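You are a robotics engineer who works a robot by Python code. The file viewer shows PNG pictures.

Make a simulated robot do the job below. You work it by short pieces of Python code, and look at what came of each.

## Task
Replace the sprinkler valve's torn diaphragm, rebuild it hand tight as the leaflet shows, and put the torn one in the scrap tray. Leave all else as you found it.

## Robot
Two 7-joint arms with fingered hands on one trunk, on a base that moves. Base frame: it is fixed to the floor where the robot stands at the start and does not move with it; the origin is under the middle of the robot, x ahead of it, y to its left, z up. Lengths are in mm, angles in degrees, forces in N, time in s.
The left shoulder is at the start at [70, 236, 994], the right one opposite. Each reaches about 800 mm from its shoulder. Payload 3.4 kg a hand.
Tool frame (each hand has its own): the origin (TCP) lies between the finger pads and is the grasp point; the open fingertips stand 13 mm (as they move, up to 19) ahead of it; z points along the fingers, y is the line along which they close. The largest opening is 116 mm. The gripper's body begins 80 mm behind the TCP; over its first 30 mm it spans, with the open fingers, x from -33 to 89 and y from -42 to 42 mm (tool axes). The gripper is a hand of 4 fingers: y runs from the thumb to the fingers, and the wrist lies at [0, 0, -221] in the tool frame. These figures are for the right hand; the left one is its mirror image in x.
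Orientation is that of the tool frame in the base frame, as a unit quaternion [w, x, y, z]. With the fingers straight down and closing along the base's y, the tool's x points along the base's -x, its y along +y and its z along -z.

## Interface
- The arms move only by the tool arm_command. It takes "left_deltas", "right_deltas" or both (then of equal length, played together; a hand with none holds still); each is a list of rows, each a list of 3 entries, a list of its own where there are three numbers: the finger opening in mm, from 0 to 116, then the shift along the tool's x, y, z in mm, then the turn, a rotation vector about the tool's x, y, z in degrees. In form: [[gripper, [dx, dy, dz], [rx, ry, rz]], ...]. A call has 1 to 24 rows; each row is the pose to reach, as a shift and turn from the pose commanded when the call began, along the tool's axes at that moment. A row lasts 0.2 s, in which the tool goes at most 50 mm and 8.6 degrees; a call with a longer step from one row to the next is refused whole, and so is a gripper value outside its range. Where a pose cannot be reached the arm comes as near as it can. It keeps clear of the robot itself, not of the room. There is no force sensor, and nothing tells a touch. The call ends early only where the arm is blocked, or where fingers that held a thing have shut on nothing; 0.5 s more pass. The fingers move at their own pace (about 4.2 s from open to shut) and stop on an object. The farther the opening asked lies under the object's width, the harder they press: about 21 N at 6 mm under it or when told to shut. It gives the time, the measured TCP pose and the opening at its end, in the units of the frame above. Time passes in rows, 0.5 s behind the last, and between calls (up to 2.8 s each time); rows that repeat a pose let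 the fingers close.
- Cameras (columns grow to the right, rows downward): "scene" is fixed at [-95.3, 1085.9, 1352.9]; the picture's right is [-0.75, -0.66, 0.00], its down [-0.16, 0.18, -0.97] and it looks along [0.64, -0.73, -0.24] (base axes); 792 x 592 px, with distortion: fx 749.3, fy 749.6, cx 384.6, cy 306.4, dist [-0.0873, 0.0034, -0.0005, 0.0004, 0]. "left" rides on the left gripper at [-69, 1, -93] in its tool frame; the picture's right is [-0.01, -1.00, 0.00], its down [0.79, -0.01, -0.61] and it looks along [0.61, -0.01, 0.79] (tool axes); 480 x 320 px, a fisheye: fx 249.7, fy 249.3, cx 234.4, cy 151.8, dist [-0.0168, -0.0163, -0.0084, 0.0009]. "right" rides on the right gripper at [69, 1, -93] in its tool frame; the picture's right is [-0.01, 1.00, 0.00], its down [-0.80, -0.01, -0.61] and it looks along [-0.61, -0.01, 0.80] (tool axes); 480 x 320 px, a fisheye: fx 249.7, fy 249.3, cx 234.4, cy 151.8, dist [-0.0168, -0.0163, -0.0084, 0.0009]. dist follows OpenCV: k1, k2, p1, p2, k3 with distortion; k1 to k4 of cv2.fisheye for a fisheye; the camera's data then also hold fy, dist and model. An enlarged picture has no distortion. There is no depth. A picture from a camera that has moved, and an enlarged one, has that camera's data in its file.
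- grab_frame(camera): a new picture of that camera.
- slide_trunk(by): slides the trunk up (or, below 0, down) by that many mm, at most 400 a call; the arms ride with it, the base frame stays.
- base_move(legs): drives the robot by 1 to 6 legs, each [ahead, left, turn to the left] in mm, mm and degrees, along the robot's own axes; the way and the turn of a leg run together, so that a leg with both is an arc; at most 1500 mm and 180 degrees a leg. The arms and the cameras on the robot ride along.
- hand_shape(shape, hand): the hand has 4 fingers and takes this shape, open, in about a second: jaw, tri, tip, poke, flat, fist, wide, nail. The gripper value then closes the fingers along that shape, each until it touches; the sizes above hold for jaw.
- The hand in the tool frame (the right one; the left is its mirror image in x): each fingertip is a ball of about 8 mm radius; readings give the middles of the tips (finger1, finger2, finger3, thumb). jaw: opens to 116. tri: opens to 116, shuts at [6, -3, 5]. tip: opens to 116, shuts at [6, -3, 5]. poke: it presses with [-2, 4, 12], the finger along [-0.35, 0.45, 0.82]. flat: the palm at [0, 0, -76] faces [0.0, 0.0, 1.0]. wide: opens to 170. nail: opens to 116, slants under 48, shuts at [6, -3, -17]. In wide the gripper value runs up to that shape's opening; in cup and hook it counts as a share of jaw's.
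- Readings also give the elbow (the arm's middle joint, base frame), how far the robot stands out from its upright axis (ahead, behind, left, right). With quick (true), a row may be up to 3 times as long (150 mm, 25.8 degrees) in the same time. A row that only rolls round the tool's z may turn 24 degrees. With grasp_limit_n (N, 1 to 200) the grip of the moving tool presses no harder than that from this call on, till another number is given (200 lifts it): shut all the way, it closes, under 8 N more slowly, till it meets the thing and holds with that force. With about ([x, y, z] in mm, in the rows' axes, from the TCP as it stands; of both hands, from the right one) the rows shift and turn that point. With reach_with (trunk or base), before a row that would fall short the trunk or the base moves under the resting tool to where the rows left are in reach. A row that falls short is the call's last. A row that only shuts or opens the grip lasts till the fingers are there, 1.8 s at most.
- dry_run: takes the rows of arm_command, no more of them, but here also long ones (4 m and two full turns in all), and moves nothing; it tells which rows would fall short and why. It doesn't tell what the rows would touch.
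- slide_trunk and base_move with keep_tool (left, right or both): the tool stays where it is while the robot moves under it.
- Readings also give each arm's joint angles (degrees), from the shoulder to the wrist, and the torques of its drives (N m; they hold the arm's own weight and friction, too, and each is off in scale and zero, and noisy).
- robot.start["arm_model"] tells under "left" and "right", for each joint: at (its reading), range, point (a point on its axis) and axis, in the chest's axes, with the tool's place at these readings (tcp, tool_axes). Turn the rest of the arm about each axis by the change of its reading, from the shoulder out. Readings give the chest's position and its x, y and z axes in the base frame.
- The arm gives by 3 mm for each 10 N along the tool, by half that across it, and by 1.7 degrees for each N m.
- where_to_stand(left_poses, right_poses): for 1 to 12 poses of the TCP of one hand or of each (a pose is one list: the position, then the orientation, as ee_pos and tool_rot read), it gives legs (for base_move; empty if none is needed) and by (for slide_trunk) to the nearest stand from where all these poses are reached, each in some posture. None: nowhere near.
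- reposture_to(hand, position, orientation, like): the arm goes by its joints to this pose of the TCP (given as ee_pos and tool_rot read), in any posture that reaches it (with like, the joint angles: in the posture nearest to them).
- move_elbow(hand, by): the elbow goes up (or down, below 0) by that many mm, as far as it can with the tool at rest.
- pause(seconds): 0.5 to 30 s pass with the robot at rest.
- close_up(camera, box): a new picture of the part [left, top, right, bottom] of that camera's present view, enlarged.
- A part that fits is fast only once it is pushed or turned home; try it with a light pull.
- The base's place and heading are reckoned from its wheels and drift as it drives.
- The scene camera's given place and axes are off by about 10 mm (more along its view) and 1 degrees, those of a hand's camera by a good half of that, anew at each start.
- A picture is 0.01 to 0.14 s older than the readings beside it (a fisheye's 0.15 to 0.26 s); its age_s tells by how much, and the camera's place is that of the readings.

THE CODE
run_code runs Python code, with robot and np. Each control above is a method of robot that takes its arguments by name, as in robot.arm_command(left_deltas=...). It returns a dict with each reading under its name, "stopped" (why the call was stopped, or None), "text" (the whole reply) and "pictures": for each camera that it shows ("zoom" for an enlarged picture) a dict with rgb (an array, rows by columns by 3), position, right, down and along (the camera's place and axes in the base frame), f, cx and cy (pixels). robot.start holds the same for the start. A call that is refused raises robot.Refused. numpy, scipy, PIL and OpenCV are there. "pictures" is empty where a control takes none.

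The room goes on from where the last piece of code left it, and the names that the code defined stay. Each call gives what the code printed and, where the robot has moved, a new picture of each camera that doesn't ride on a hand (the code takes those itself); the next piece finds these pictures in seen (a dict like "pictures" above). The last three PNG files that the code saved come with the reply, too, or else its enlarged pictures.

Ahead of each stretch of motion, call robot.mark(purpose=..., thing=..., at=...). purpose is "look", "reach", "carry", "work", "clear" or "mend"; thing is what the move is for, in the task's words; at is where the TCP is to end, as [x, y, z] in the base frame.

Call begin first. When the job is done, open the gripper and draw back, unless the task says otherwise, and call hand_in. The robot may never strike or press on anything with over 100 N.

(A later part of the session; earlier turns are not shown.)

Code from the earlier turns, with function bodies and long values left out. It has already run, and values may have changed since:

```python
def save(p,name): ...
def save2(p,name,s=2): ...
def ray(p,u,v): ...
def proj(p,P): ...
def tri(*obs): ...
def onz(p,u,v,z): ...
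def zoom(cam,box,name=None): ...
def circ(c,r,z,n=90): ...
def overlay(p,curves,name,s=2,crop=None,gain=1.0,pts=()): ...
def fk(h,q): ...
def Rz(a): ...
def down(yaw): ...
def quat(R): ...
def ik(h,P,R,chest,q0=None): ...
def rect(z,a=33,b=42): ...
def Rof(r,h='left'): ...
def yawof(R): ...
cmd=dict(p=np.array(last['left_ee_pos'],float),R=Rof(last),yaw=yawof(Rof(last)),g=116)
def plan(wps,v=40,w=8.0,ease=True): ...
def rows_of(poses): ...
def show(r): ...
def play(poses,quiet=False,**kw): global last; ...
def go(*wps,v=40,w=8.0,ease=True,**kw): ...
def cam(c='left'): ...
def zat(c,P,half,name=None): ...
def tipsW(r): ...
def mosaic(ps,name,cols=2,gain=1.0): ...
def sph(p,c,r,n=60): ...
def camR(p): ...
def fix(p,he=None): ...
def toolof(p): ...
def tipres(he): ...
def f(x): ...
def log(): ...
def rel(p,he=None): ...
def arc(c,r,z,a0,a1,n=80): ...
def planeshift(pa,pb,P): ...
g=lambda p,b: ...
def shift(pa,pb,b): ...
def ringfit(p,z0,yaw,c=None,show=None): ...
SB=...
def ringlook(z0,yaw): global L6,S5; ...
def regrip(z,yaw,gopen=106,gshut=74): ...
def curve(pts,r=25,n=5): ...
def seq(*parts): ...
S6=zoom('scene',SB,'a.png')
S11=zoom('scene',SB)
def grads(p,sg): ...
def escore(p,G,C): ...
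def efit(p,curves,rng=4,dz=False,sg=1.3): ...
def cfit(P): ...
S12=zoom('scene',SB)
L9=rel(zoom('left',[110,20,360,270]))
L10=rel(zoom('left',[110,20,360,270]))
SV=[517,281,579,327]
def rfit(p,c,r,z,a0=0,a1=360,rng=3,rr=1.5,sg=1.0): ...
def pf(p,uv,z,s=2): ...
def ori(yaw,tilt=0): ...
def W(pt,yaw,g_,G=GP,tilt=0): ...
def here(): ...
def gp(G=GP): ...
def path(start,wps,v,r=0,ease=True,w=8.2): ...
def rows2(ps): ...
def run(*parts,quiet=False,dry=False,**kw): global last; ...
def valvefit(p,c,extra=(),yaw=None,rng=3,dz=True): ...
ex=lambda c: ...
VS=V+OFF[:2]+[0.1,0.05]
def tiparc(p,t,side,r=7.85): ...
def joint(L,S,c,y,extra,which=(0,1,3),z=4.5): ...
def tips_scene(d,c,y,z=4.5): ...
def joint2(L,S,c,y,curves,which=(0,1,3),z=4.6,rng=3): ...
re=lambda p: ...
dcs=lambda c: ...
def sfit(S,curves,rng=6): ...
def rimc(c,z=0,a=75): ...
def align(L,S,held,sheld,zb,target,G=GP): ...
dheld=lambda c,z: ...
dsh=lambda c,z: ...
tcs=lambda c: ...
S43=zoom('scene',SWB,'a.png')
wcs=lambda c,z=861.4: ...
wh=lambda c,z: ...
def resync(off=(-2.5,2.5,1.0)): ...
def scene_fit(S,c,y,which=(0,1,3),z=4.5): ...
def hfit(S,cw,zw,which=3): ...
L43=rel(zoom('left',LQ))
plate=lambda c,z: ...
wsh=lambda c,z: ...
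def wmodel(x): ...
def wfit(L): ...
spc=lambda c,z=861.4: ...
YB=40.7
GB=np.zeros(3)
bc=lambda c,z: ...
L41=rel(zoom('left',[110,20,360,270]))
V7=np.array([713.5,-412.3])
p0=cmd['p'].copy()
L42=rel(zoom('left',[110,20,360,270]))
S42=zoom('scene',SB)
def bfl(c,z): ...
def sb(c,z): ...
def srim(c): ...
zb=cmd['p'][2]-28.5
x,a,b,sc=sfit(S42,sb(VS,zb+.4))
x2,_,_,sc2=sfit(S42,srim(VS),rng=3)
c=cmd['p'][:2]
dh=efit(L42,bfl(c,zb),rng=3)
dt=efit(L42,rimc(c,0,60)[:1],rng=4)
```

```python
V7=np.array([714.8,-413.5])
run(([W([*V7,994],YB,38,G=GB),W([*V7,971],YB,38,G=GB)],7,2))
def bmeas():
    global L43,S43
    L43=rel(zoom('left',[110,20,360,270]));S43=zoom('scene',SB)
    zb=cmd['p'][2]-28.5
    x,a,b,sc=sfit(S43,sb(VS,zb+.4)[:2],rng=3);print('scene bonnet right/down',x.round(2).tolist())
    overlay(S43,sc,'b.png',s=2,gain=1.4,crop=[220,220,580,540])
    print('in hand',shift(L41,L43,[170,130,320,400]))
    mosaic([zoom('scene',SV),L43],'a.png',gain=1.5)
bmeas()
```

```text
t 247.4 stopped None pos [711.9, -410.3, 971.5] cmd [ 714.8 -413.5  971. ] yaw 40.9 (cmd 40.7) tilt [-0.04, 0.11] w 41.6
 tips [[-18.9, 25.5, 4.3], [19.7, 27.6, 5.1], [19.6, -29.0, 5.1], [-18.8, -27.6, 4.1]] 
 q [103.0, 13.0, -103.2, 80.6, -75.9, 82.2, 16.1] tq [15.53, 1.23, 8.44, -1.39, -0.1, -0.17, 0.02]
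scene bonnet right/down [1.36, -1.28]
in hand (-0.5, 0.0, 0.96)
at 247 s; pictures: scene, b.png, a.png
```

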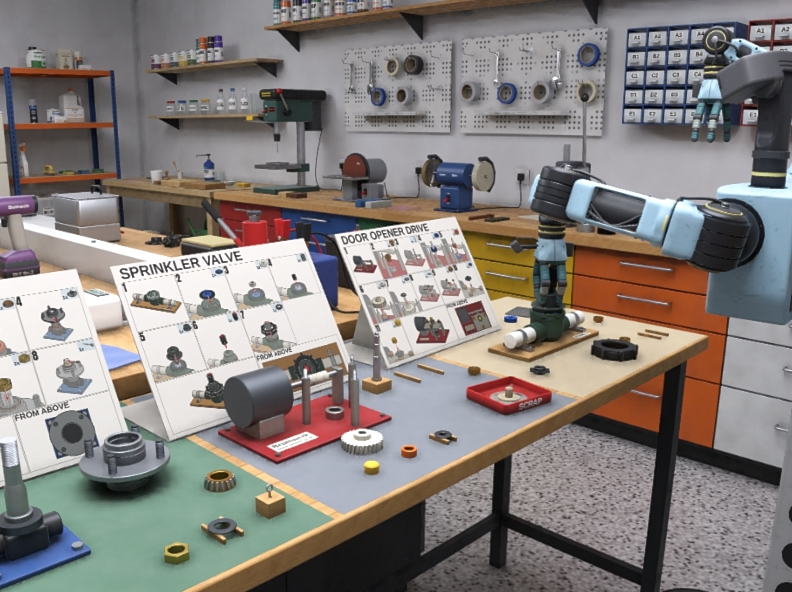

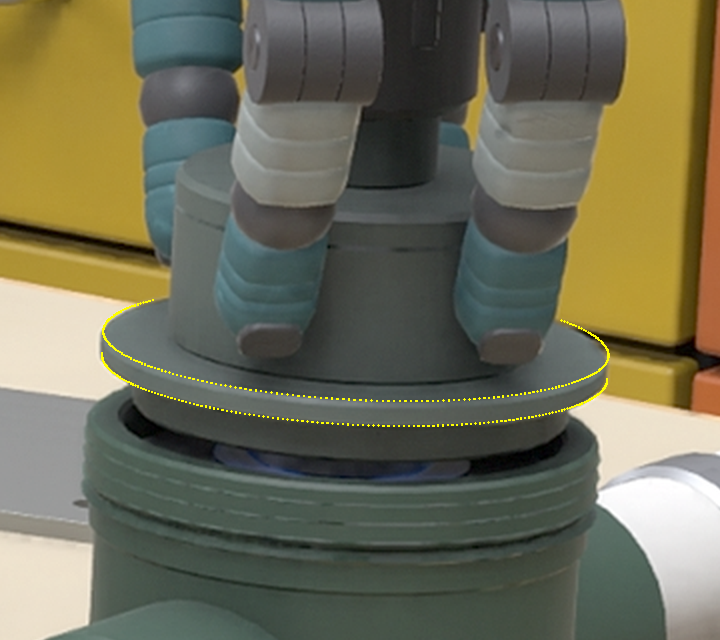

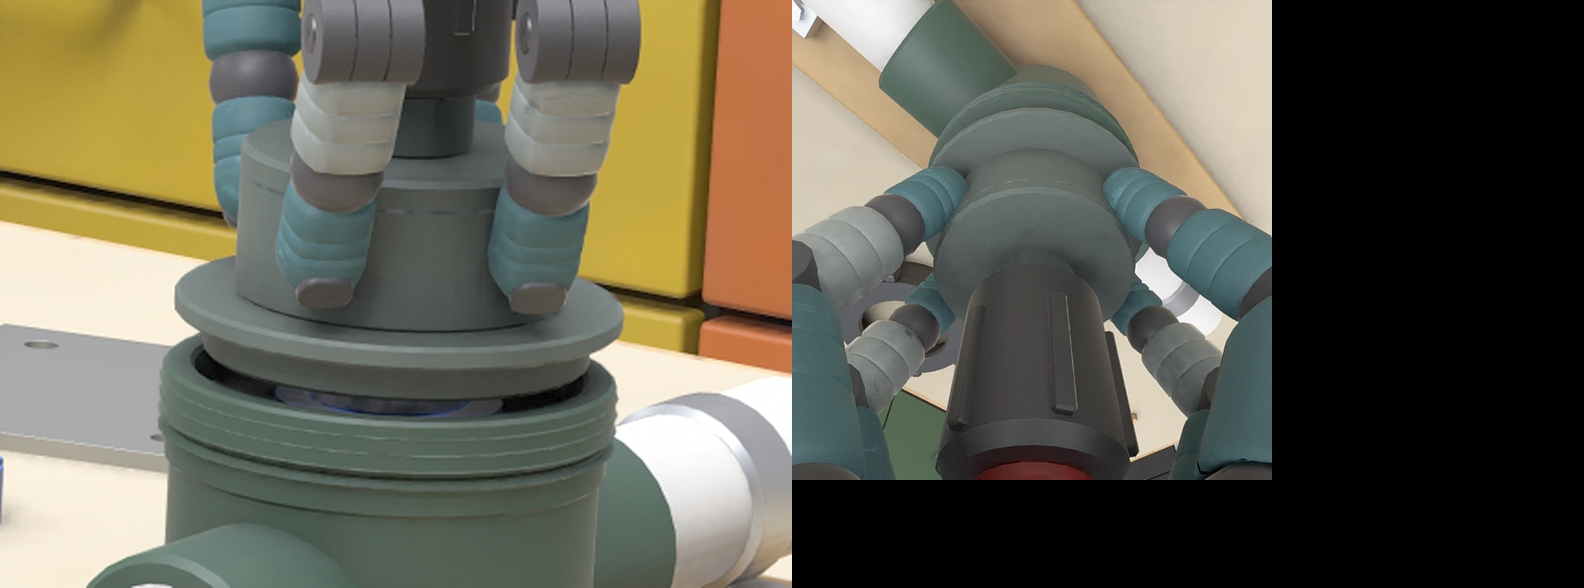

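```python
def side(L,cz):
    # pose of the tool for this picture
    c=(L['position']-(L43['position']-cmd['p']))
    y=YB;u=np.array([np.cos(np.radians(y)),np.sin(np.radians(y))]);v=np.array([-u[1],u[0]])
    fl=[arc(c[:2],39.0,c[2]-18.5,y-50,y+50,120)]
    rm=[arc(c[:2],39.7,939.4,y-62,y+62,160)]
    dh=efit(L,fl,rng=2);dt=efit(L,rm,rng=2)
    print(c,'flange',(dh[:2]@u).round(2),(dh[:2]@v).round(2),'rim',(dt[:2]@u).round(2),(dt[:2]@v).round(2),'held-target along/left',((dh-dt)[:2]@u).round(2),((dh-dt)[:2]@v).round(2))
    return [k+dh for k in fl]+[k+dt for k in rm]
for nm,L in (('a',L9),('b',L10),('c',L43)):
    overlay(L,side(L,0),nm+'.png',gain=1.8,s=4,crop=[110,40,370,220])
```

```text
[ 714.2 -411.4  961. ] flange 0.2 0.09 rim -1.3 0.14 held-target along/left 1.5 -0.06
[ 714.2 -411.4  978.5] flange 0.18 0.16 rim 0.76 0.31 held-target along/left -0.58 -0.15
[ 714.8 -413.5  971. ] flange 0.13 -0.56 rim 3.38 0.65 held-target along/left -3.24 -1.21
at 247 s; pictures: a.png, b.png, c.png
```

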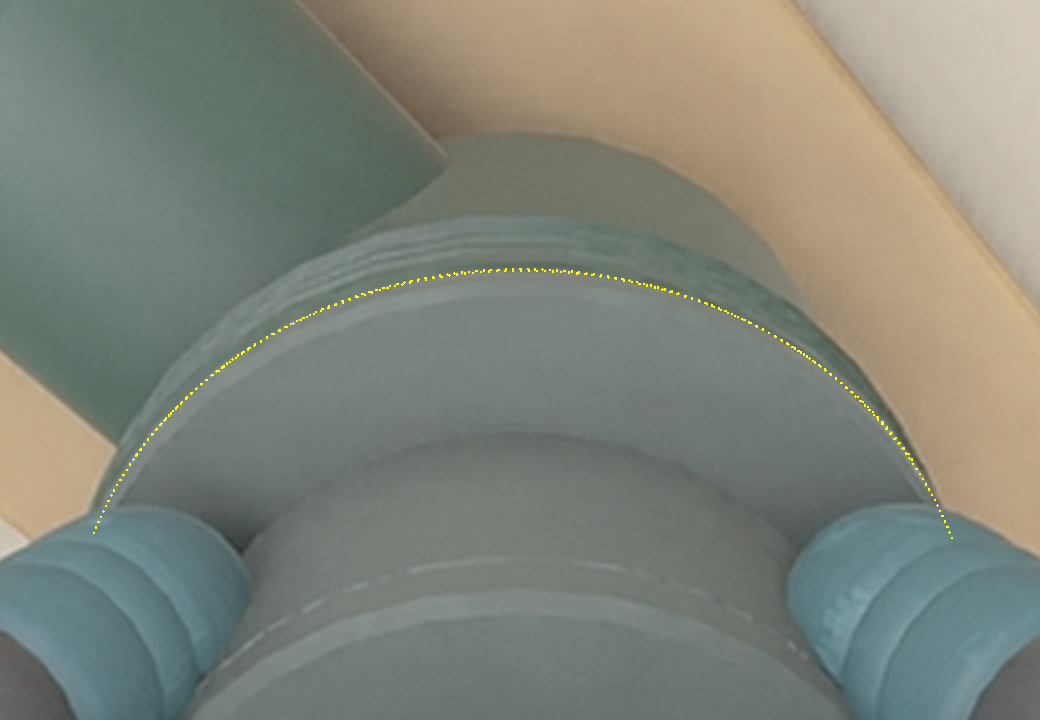

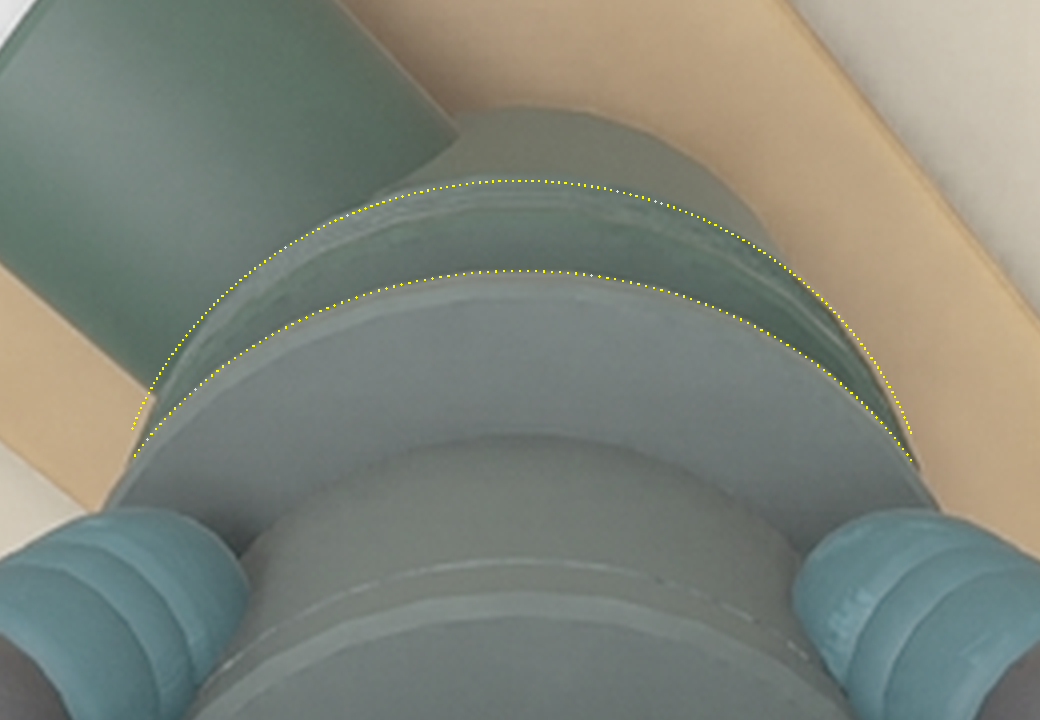

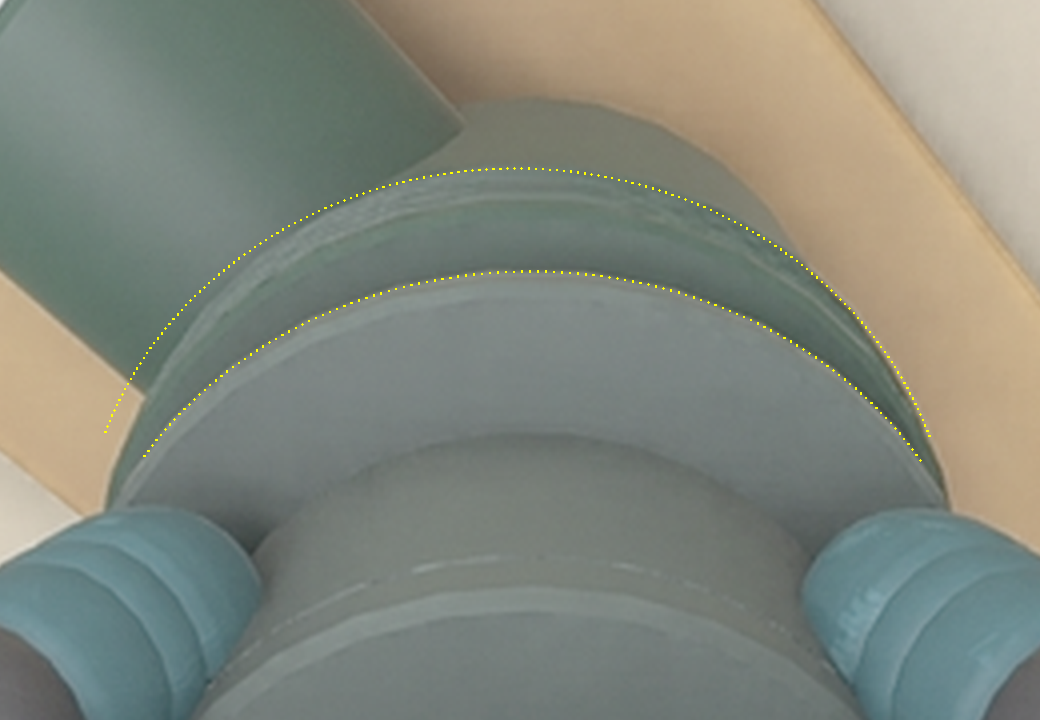

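```python
V7=np.array([715.9,-412.8])
run(([W([*V7,970.2],YB,38,G=GB)],1.0,0,False),([W([*V7,965],YB,38,G=GB)],1.5))
bmeas()
```

```text
t 249.0 stopped None pos [712.8, -408.8, 965.9] cmd [ 715.9 -412.8  965. ] yaw 40.9 (cmd 40.7) tilt [-0.04, 0.11] w 41.6
 tips [[-18.9, 25.5, 4.3], [19.7, 27.6, 5.1], [19.6, -29.0, 5.1], [-18.8, -27.6, 4.1]] 
 q [102.3, 12.8, -103.5, 80.2, -76.4, 81.7, 15.9] tq [15.57, 1.45, 8.49, -1.52, -0.09, -0.13, 0.03]
scene bonnet right/down [0.03, 2.37]
in hand (-0.5, 0.0, 0.95)
at 249 s; pictures: scene, b.png, a.png
```

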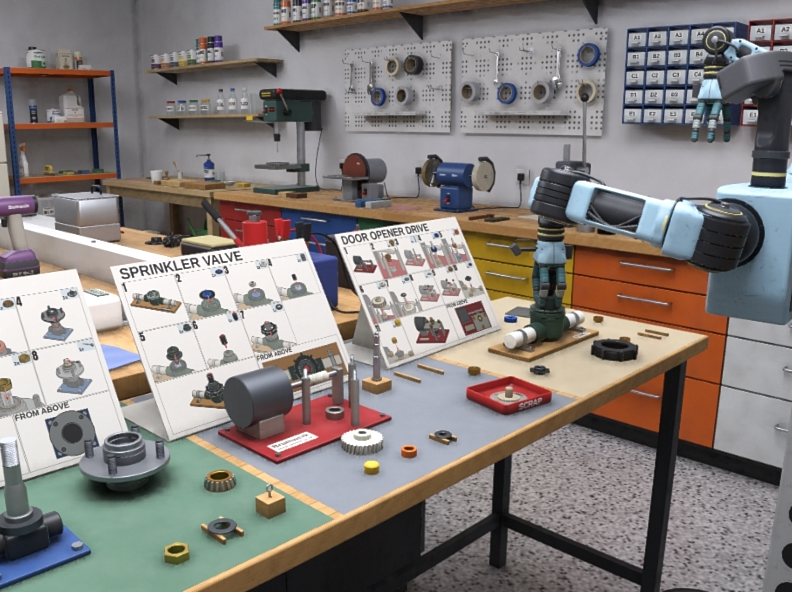

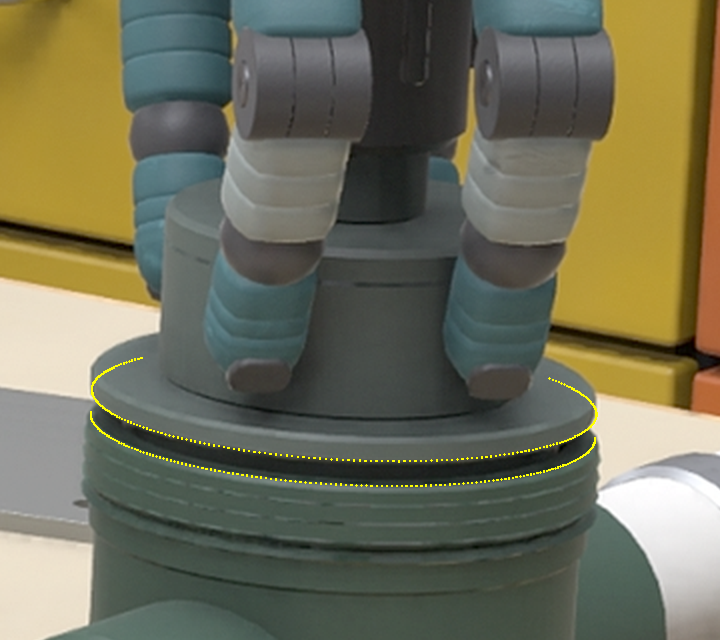

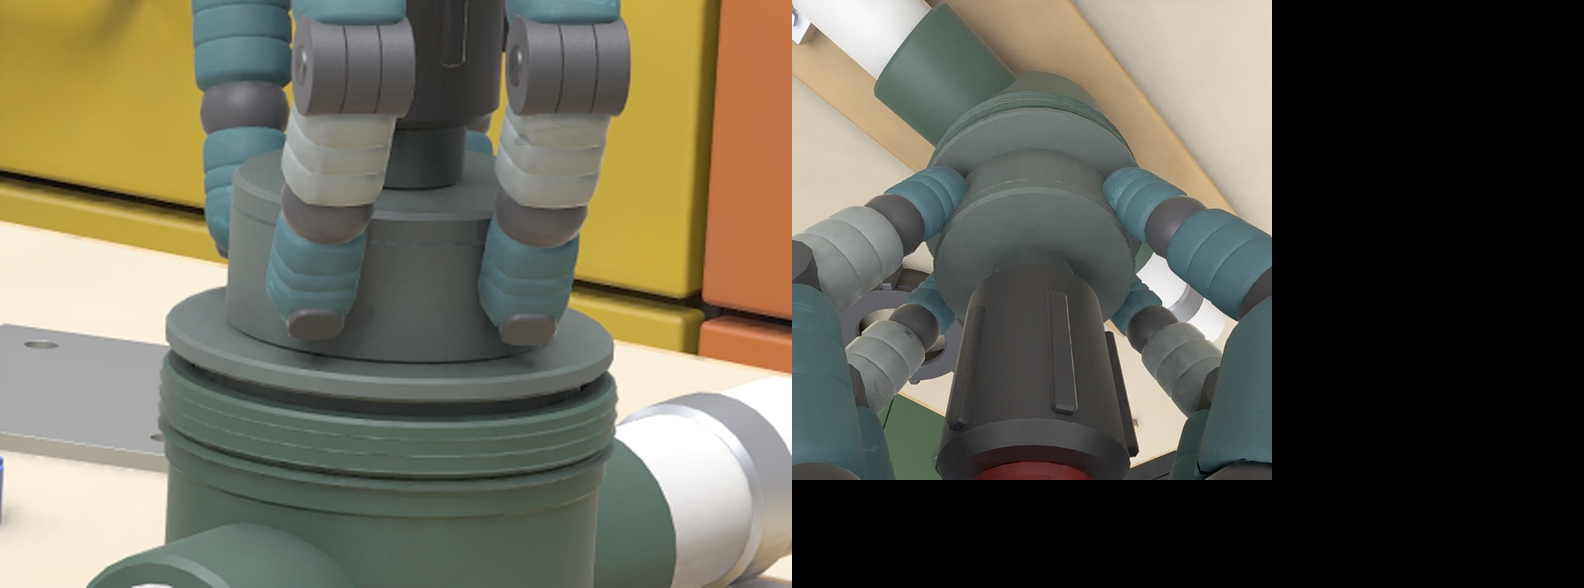

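```python
robot.mark(purpose='work',thing='bonnet',at=[715.9,-412.8,960])
run(([W([*V7,959.8],YB,38,G=GB)],1.8))
bmeas()
S44=S43
print(shift(S12,S44,[262,400,330,450]),shift(S12,S44,[385,330,445,460]),shift(S11,S44,[262,400,330,450]),shift(S12,S44,[400,145,450,180]))
mosaic([S12,S44],'b.png',gain=1.3)
```

```text
t 250.7 stopped None pos [713.0, -409.1, 963.0] cmd [ 715.9 -412.8  959.8] yaw 40.9 (cmd 40.7) tilt [0.21, 0.08] w 41.6
 tips [[-18.9, 25.5, 4.3], [18.5, 27.5, 3.9], [19.4, -29.4, 4.0], [-19.0, -28.1, 3.5]] 
 q [102.0, 13.0, -103.7, 80.4, -76.7, 81.2, 15.8] tq [13.63, 1.11, 6.83, -1.57, -0.1, 0.12, -0.01]
scene bonnet right/down [-0.13, -2.38]
in hand (2.0, 0.75, 0.95)
(0.25, 0.25, 1.0) (0.75, 0.25, 0.98) (-1.0, -0.25, 0.99) (0.25, 0.25, 0.97)
at 251 s; pictures: scene, a.png, b.png
```

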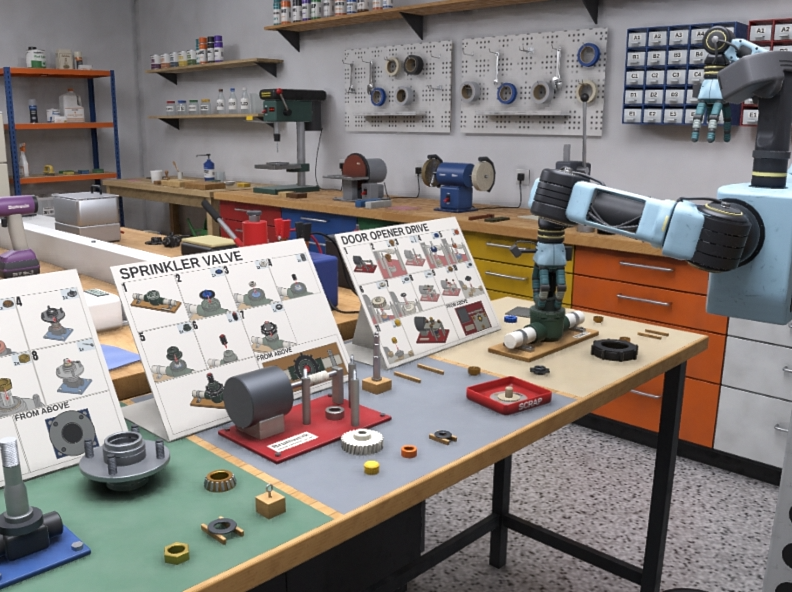

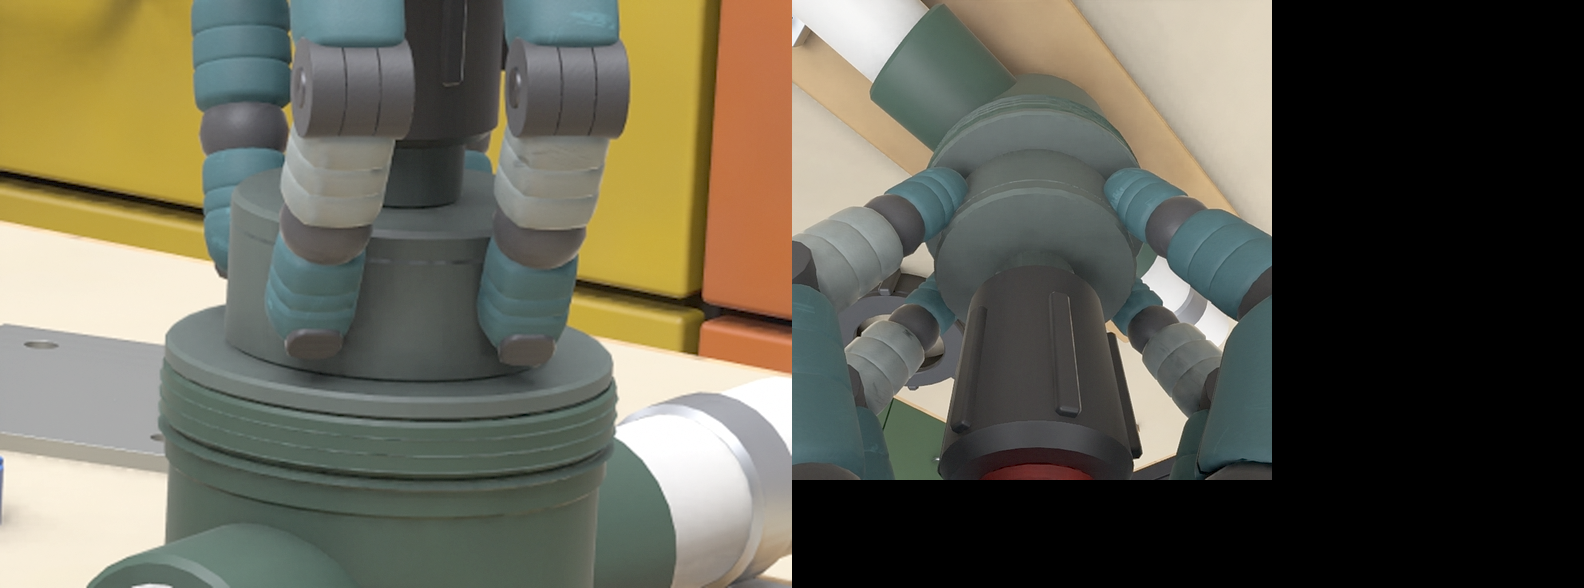

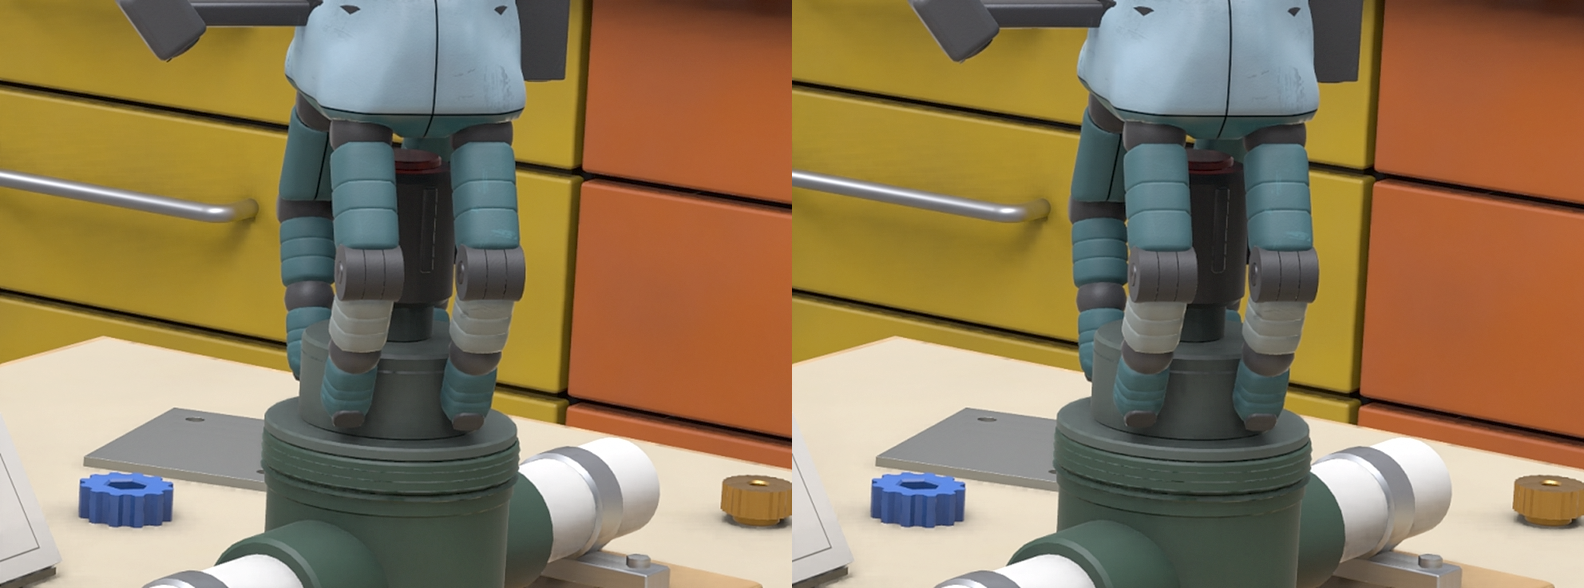

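```python
PRG=np.array([555.6,-431.9]);YR=130.4
robot.mark(purpose='clear',thing='bonnet',at=[*V7,1078])
play([(np.r_[V7,961.5],YB,72)],quiet=True)
S45=zoom('scene',SB);print(shift(S11,S45,[262,400,330,450]),shift(S11,S45,[400,145,450,180]))
robot.mark(purpose='reach',thing='ring nut',at=[*PRG,880.7])
wp=[W([*V7,1060],YB,76,G=GB),W([*V7,1092],YB+6,80,G=GB),W([*PRG,1085],YR-25,100,G=GB),W([*PRG,960],YR,104,G=GB),W([*PRG,912],YR,104,G=GB)]
run((wp,30,30),dry=True)
print(np.array(path(here(),wp,30,30)))
```

```text
(-1.0, -0.25, 0.99) (-15.0, 0.25, 0.94)
19 every row is in reach
left fingertips at the last pose, as now bent (base frame): [[508.0, -441.0, 909.0], [532.0, -471.0, 908.0], [598.0, -415.0, 908.0], [573.0, -386.0, 908.0]]
[[ 715.9 -412.8  975.9   40.7    0.    76. ]
 [ 715.9 -412.8 1004.8   40.7    0.    76. ]
 [ 715.9 -412.8 1033.6   40.7    0.    76. ]
 [ 715.9 -412.8 1062.4   41.7    0.    80. ]
 [ 711.4 -413.3 1088.    47.6    0.   100. ]
 [ 691.9 -415.7 1091.    55.5    0.   100. ]
 [ 670.4 -418.2 1090.    63.4    0.   100. ]
 [ 648.8 -420.8 1089.1   71.3    0.   100. ]
 [ 627.3 -423.4 1088.1   79.1    0.   100. ]
 [ 605.8 -425.9 1087.2   87.     0.   100. ]
 [ 584.3 -428.5 1086.1   94.9    0.   100. ]
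 [ 565.7 -430.7 1080.   102.8    0.   104. ]
 [ 556.  -431.8 1059.1  110.4    0.   104. ]
 [ 555.6 -431.9 1030.2  116.4    0.   104. ]
 [ 555.6 -431.9 1001.4  122.1    0.   104. ]
 [ 555.6 -431.9  972.6  127.6    0.   104. ]
 [ 555.6 -431.9  943.7  130.2    0.   104. ]
 [ 555.6 -431.9  922.1  130.4    0.   104. ]
 [ 555.6 -431.9  912.   130.4    0.   104. ]]
at 252 s; pictures: scene, 450_zoom.png
```

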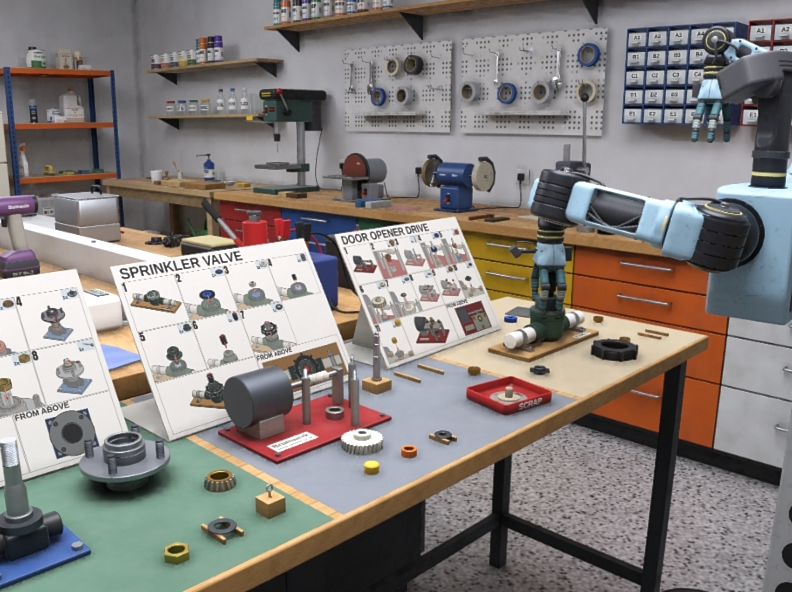

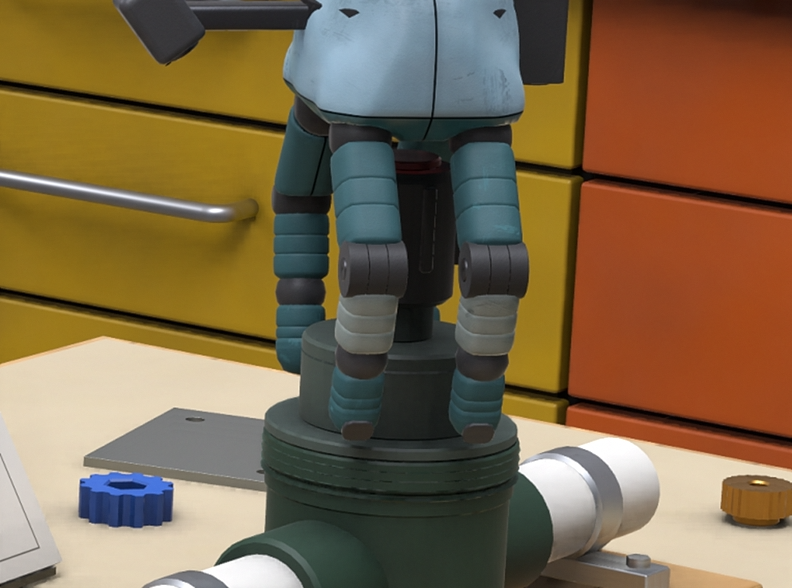

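```python
run((wp,30,30))
L46=rel(zoom('left',[110,20,360,270]));S46=zoom('scene',[540,290,690,400])
rf=ringfit(L46,883,YR,c=PRG);print(rf)
overlay(L46,[circ(rf[:2],45.9,rf[2]) if False else arc(rf[:2],45.9,rf[2],0,360,300),arc(rf[:2],30.9,rf[2],0,360,200)],'a.png',gain=1.6)
mosaic([S46,cam('left')],'b.png',gain=1.3)
S47=zoom('scene',SB,'c.png')
```

```text
t 256.0 stopped None pos [553.1, -428.7, 913.0] cmd [ 555.6 -431.9  912. ] yaw 130.5 (cmd 130.4) tilt [-0.06, 0.15] w 103.3
 tips [[-18.7, 59.8, 4.6], [18.8, 60.3, 5.0], [19.7, -60.7, 4.9], [-18.8, -60.1, 3.8]] 
 q [116.0, 9.7, -118.3, 114.4, -73.6, 59.5, 134.1] tq [10.99, 1.4, 6.8, -1.52, -0.03, -0.11, 0.03]
[553.85, -433.96, 882.95, 130.65]
at 256 s; pictures: scene, a.png, b.png, c.png
```

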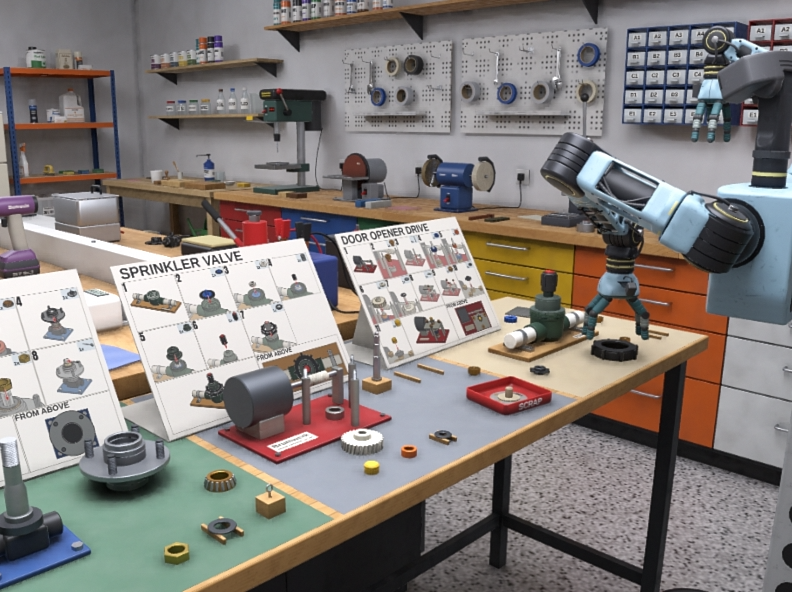

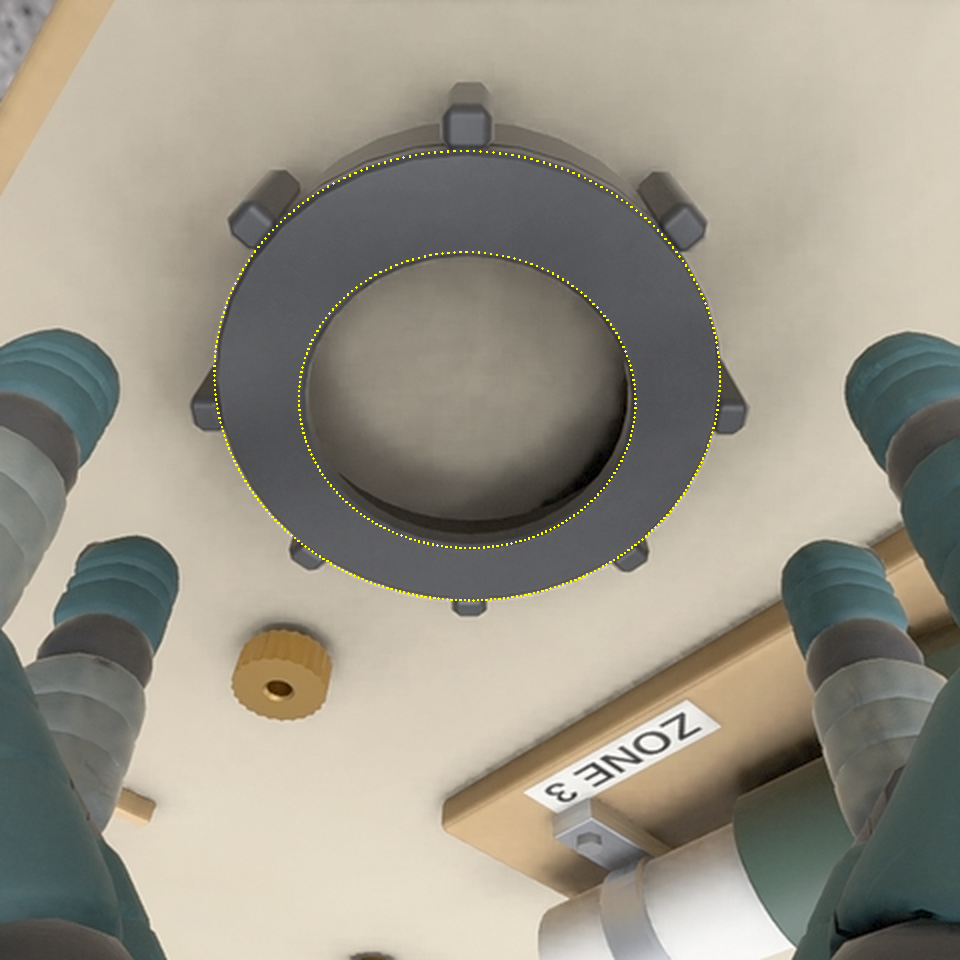

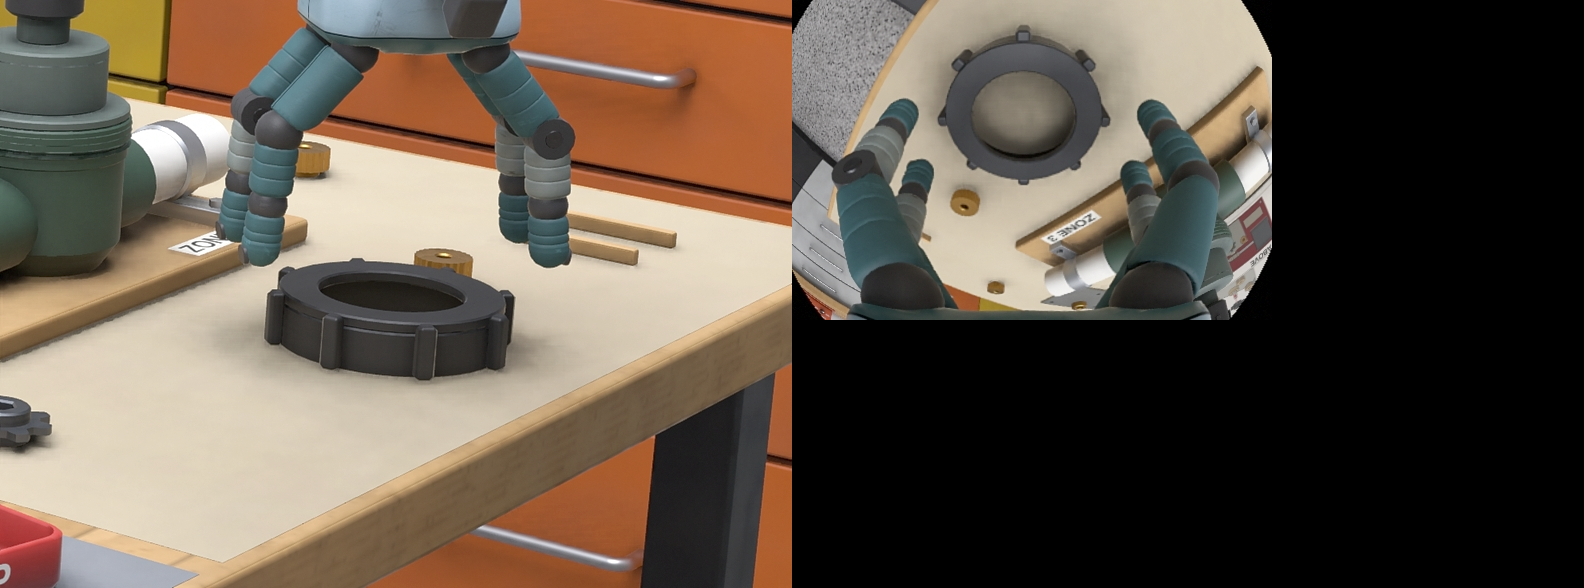

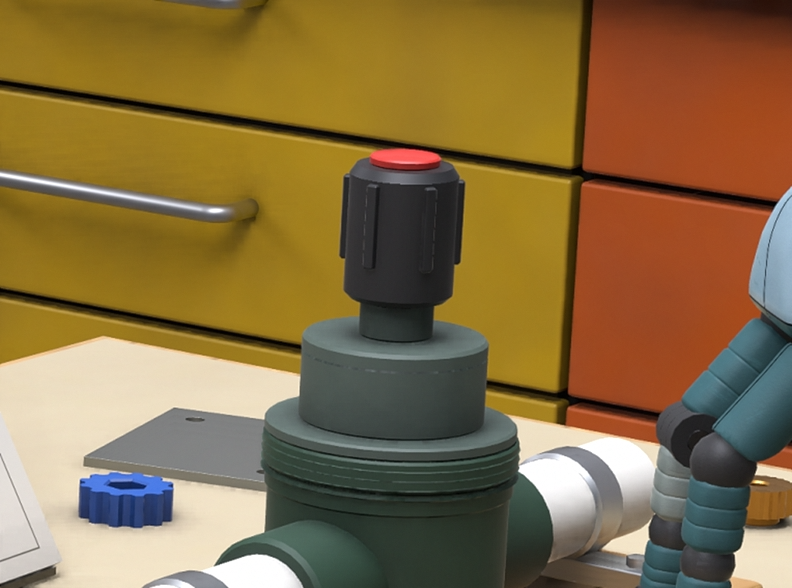

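```python
PRG=np.array([553.9,-433.9]);YR=130.6
run(([W([*PRG,900],YR,104,G=GB),W([*PRG,880.5],YR,100,G=GB)],10,4),quiet=True)
L47=rel(zoom('left',[110,20,360,270]));rf=ringfit(L47,883,YR,c=PRG);print(rf)
assert np.hypot(*(np.array(rf[:2])-PRG))<3
play([(np.r_[rf[:2],rf[2]-2.3],YR,74)],grasp_limit_n=200)
L48=rel(zoom('left',[110,20,360,270]));print(ringfit(L48,883,YR,c=PRG))
mosaic([zoom('scene',[540,290,690,400]),L48],'a.png',gain=1.4)
```

```text
[553.51, -433.08, 882.66, 130.96]
t 258.9 stopped None pos [550.9, -429.6, 882.7] cmd [ 553.5 -433.1  880.4] yaw 130.5 (cmd 130.6) tilt [-0.06, 0.15] w 78.4
 tips [[-19.4, 47.9, 4.7], [18.5, 47.6, 5.8], [18.4, -46.9, 4.5], [-20.1, -46.0, 5.4]] 
 q [113.0, 7.3, -121.4, 113.5, -77.5, 56.3, 136.4] tq [11.91, 1.92, 7.2, -1.44, 0.04, 0.01, 0.0]
[553.32, -433.54, 884.56, 131.25]
at 259 s; pictures: scene, a.png
```

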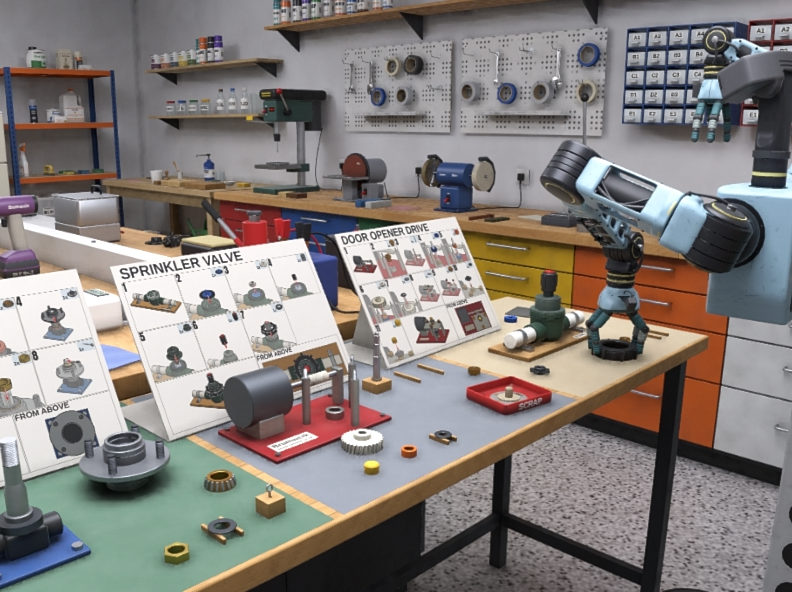

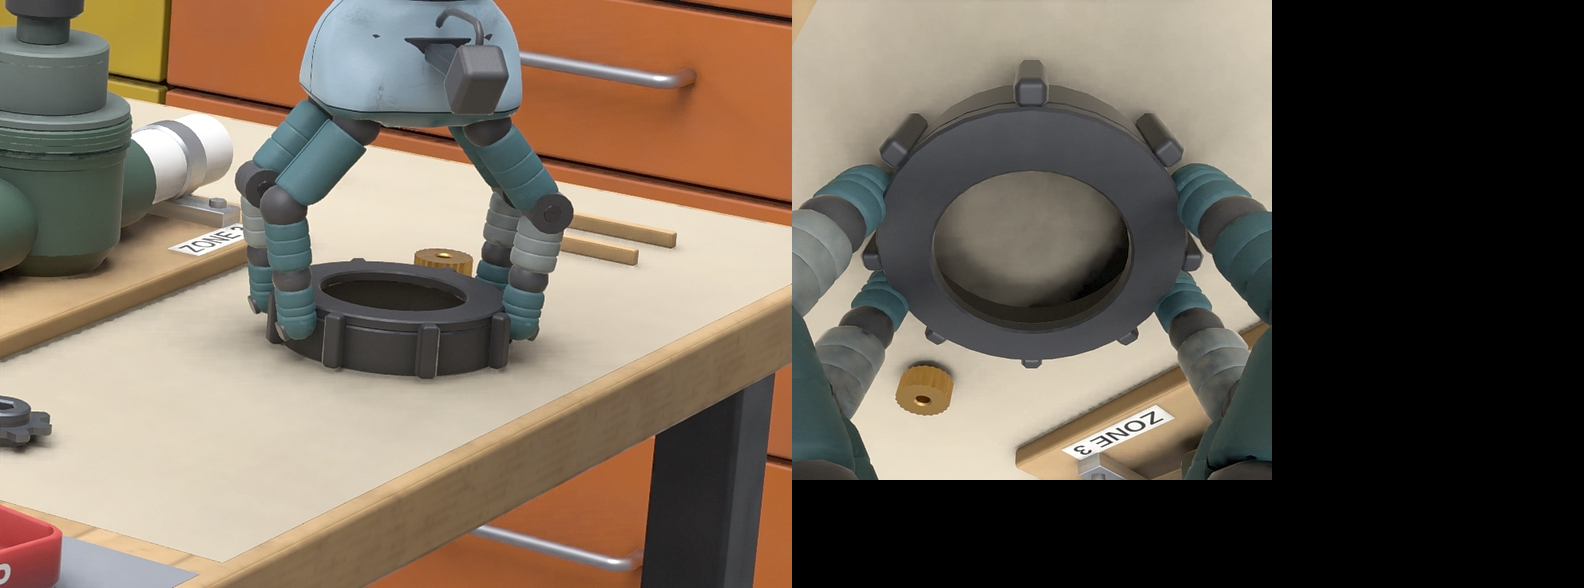

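```python
V8=np.array([714.5,-412.8]);YS=176.0
robot.mark(purpose='carry',thing='ring nut',at=[*V8,954])
p0=cmd['p'].copy()
wp=[W([p0[0],p0[1],960],YR,74,G=GB),W([p0[0]+25,p0[1]+3,1088],YR+5,74,G=GB),W([*V8,1088],YS-5,74,G=GB),W([*V8,1040],YS,74,G=GB),W([*V8,984],YS,74,G=GB)]
print(np.array(path(here(),wp,24,35)))
run((wp,24,35),dry=True)
```

```text
[[ 553.5 -433.1  892.   130.6    0.    74. ]
 [ 553.5 -433.1  915.1  130.6    0.    74. ]
 [ 553.8 -433.   938.3  130.7    0.    74. ]
 [ 555.4 -432.9  961.4  131.     0.    74. ]
 [ 558.5 -432.5  984.4  131.6    0.    74. ]
 [ 562.7 -432.  1007.2  132.4    0.    74. ]
 [ 567.2 -431.4 1029.9  133.3    0.    74. ]
 [ 571.6 -430.9 1052.7  134.2    0.    74. ]
 [ 580.5 -429.8 1073.8  136.3    0.    74. ]
 [ 599.4 -427.4 1086.2  141.1    0.    74. ]
 [ 622.3 -424.5 1088.   147.     0.    74. ]
 [ 645.3 -421.6 1088.   153.     0.    74. ]
 [ 668.2 -418.7 1088.   159.     0.    74. ]
 [ 691.2 -415.8 1087.9  165.     0.    74. ]
 [ 711.1 -413.2 1078.5  171.1    0.    74. ]
 [ 714.5 -412.8 1055.9  174.3    0.    74. ]
 [ 714.5 -412.8 1032.7  175.7    0.    74. ]
 [ 714.5 -412.8 1009.5  176.     0.    74. ]
 [ 714.5 -412.8  992.1  176.     0.    74. ]
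 [ 714.5 -412.8  984.   176.     0.    74. ]]
20 every row is in reach
left fingertips at the last pose, as now bent (base frame): [[689.0, -455.0, 980.0], [727.0, -459.0, 980.0], [734.0, -364.0, 979.0], [695.0, -362.0, 979.0]]
at 259 s; pictures: scene
```

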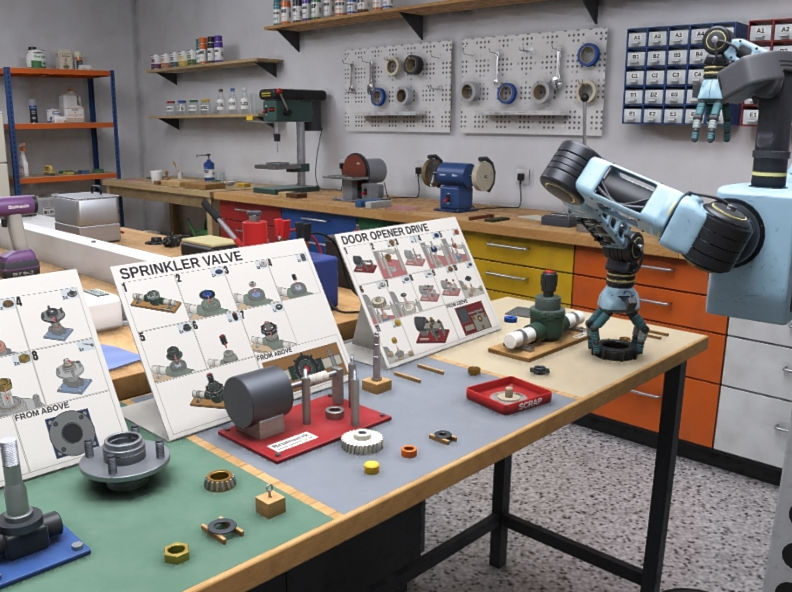

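```python
wp[-1]=W([*V8,986],YS,74,G=GB)
run((wp,24,35))
L49=rel(zoom('left',[110,20,360,270]));S49=zoom('scene',SB)
rf=ringfit(L49,989,YS,c=V8);print(rf)
overlay(L49,[arc(rf[:2],45.9,rf[2],0,360,300),arc(rf[:2],30.9,rf[2],0,360,200)],'a.png',gain=1.7)
overlay(S49,[],'b.png',s=2,gain=1.5,crop=[180,150,620,540])
```

```text
t 263.6 stopped None pos [711.1, -407.9, 985.8] cmd [ 714.5 -412.8  986. ] yaw 175.8 (cmd 176.0) tilt [-0.11, 0.12] w 78.5
 tips [[-19.4, 47.9, 4.7], [18.5, 47.6, 5.8], [18.9, -48.7, 4.9], [-19.7, -46.0, 5.2]] 
 q [116.7, 8.7, -119.0, 80.4, -58.4, 73.0, 145.7] tq [14.69, 2.47, 7.2, -2.78, 0.0, -0.06, 0.02]
[715.11, -413.3, 989.19, 175.94]
at 264 s; pictures: scene, a.png, b.png
```

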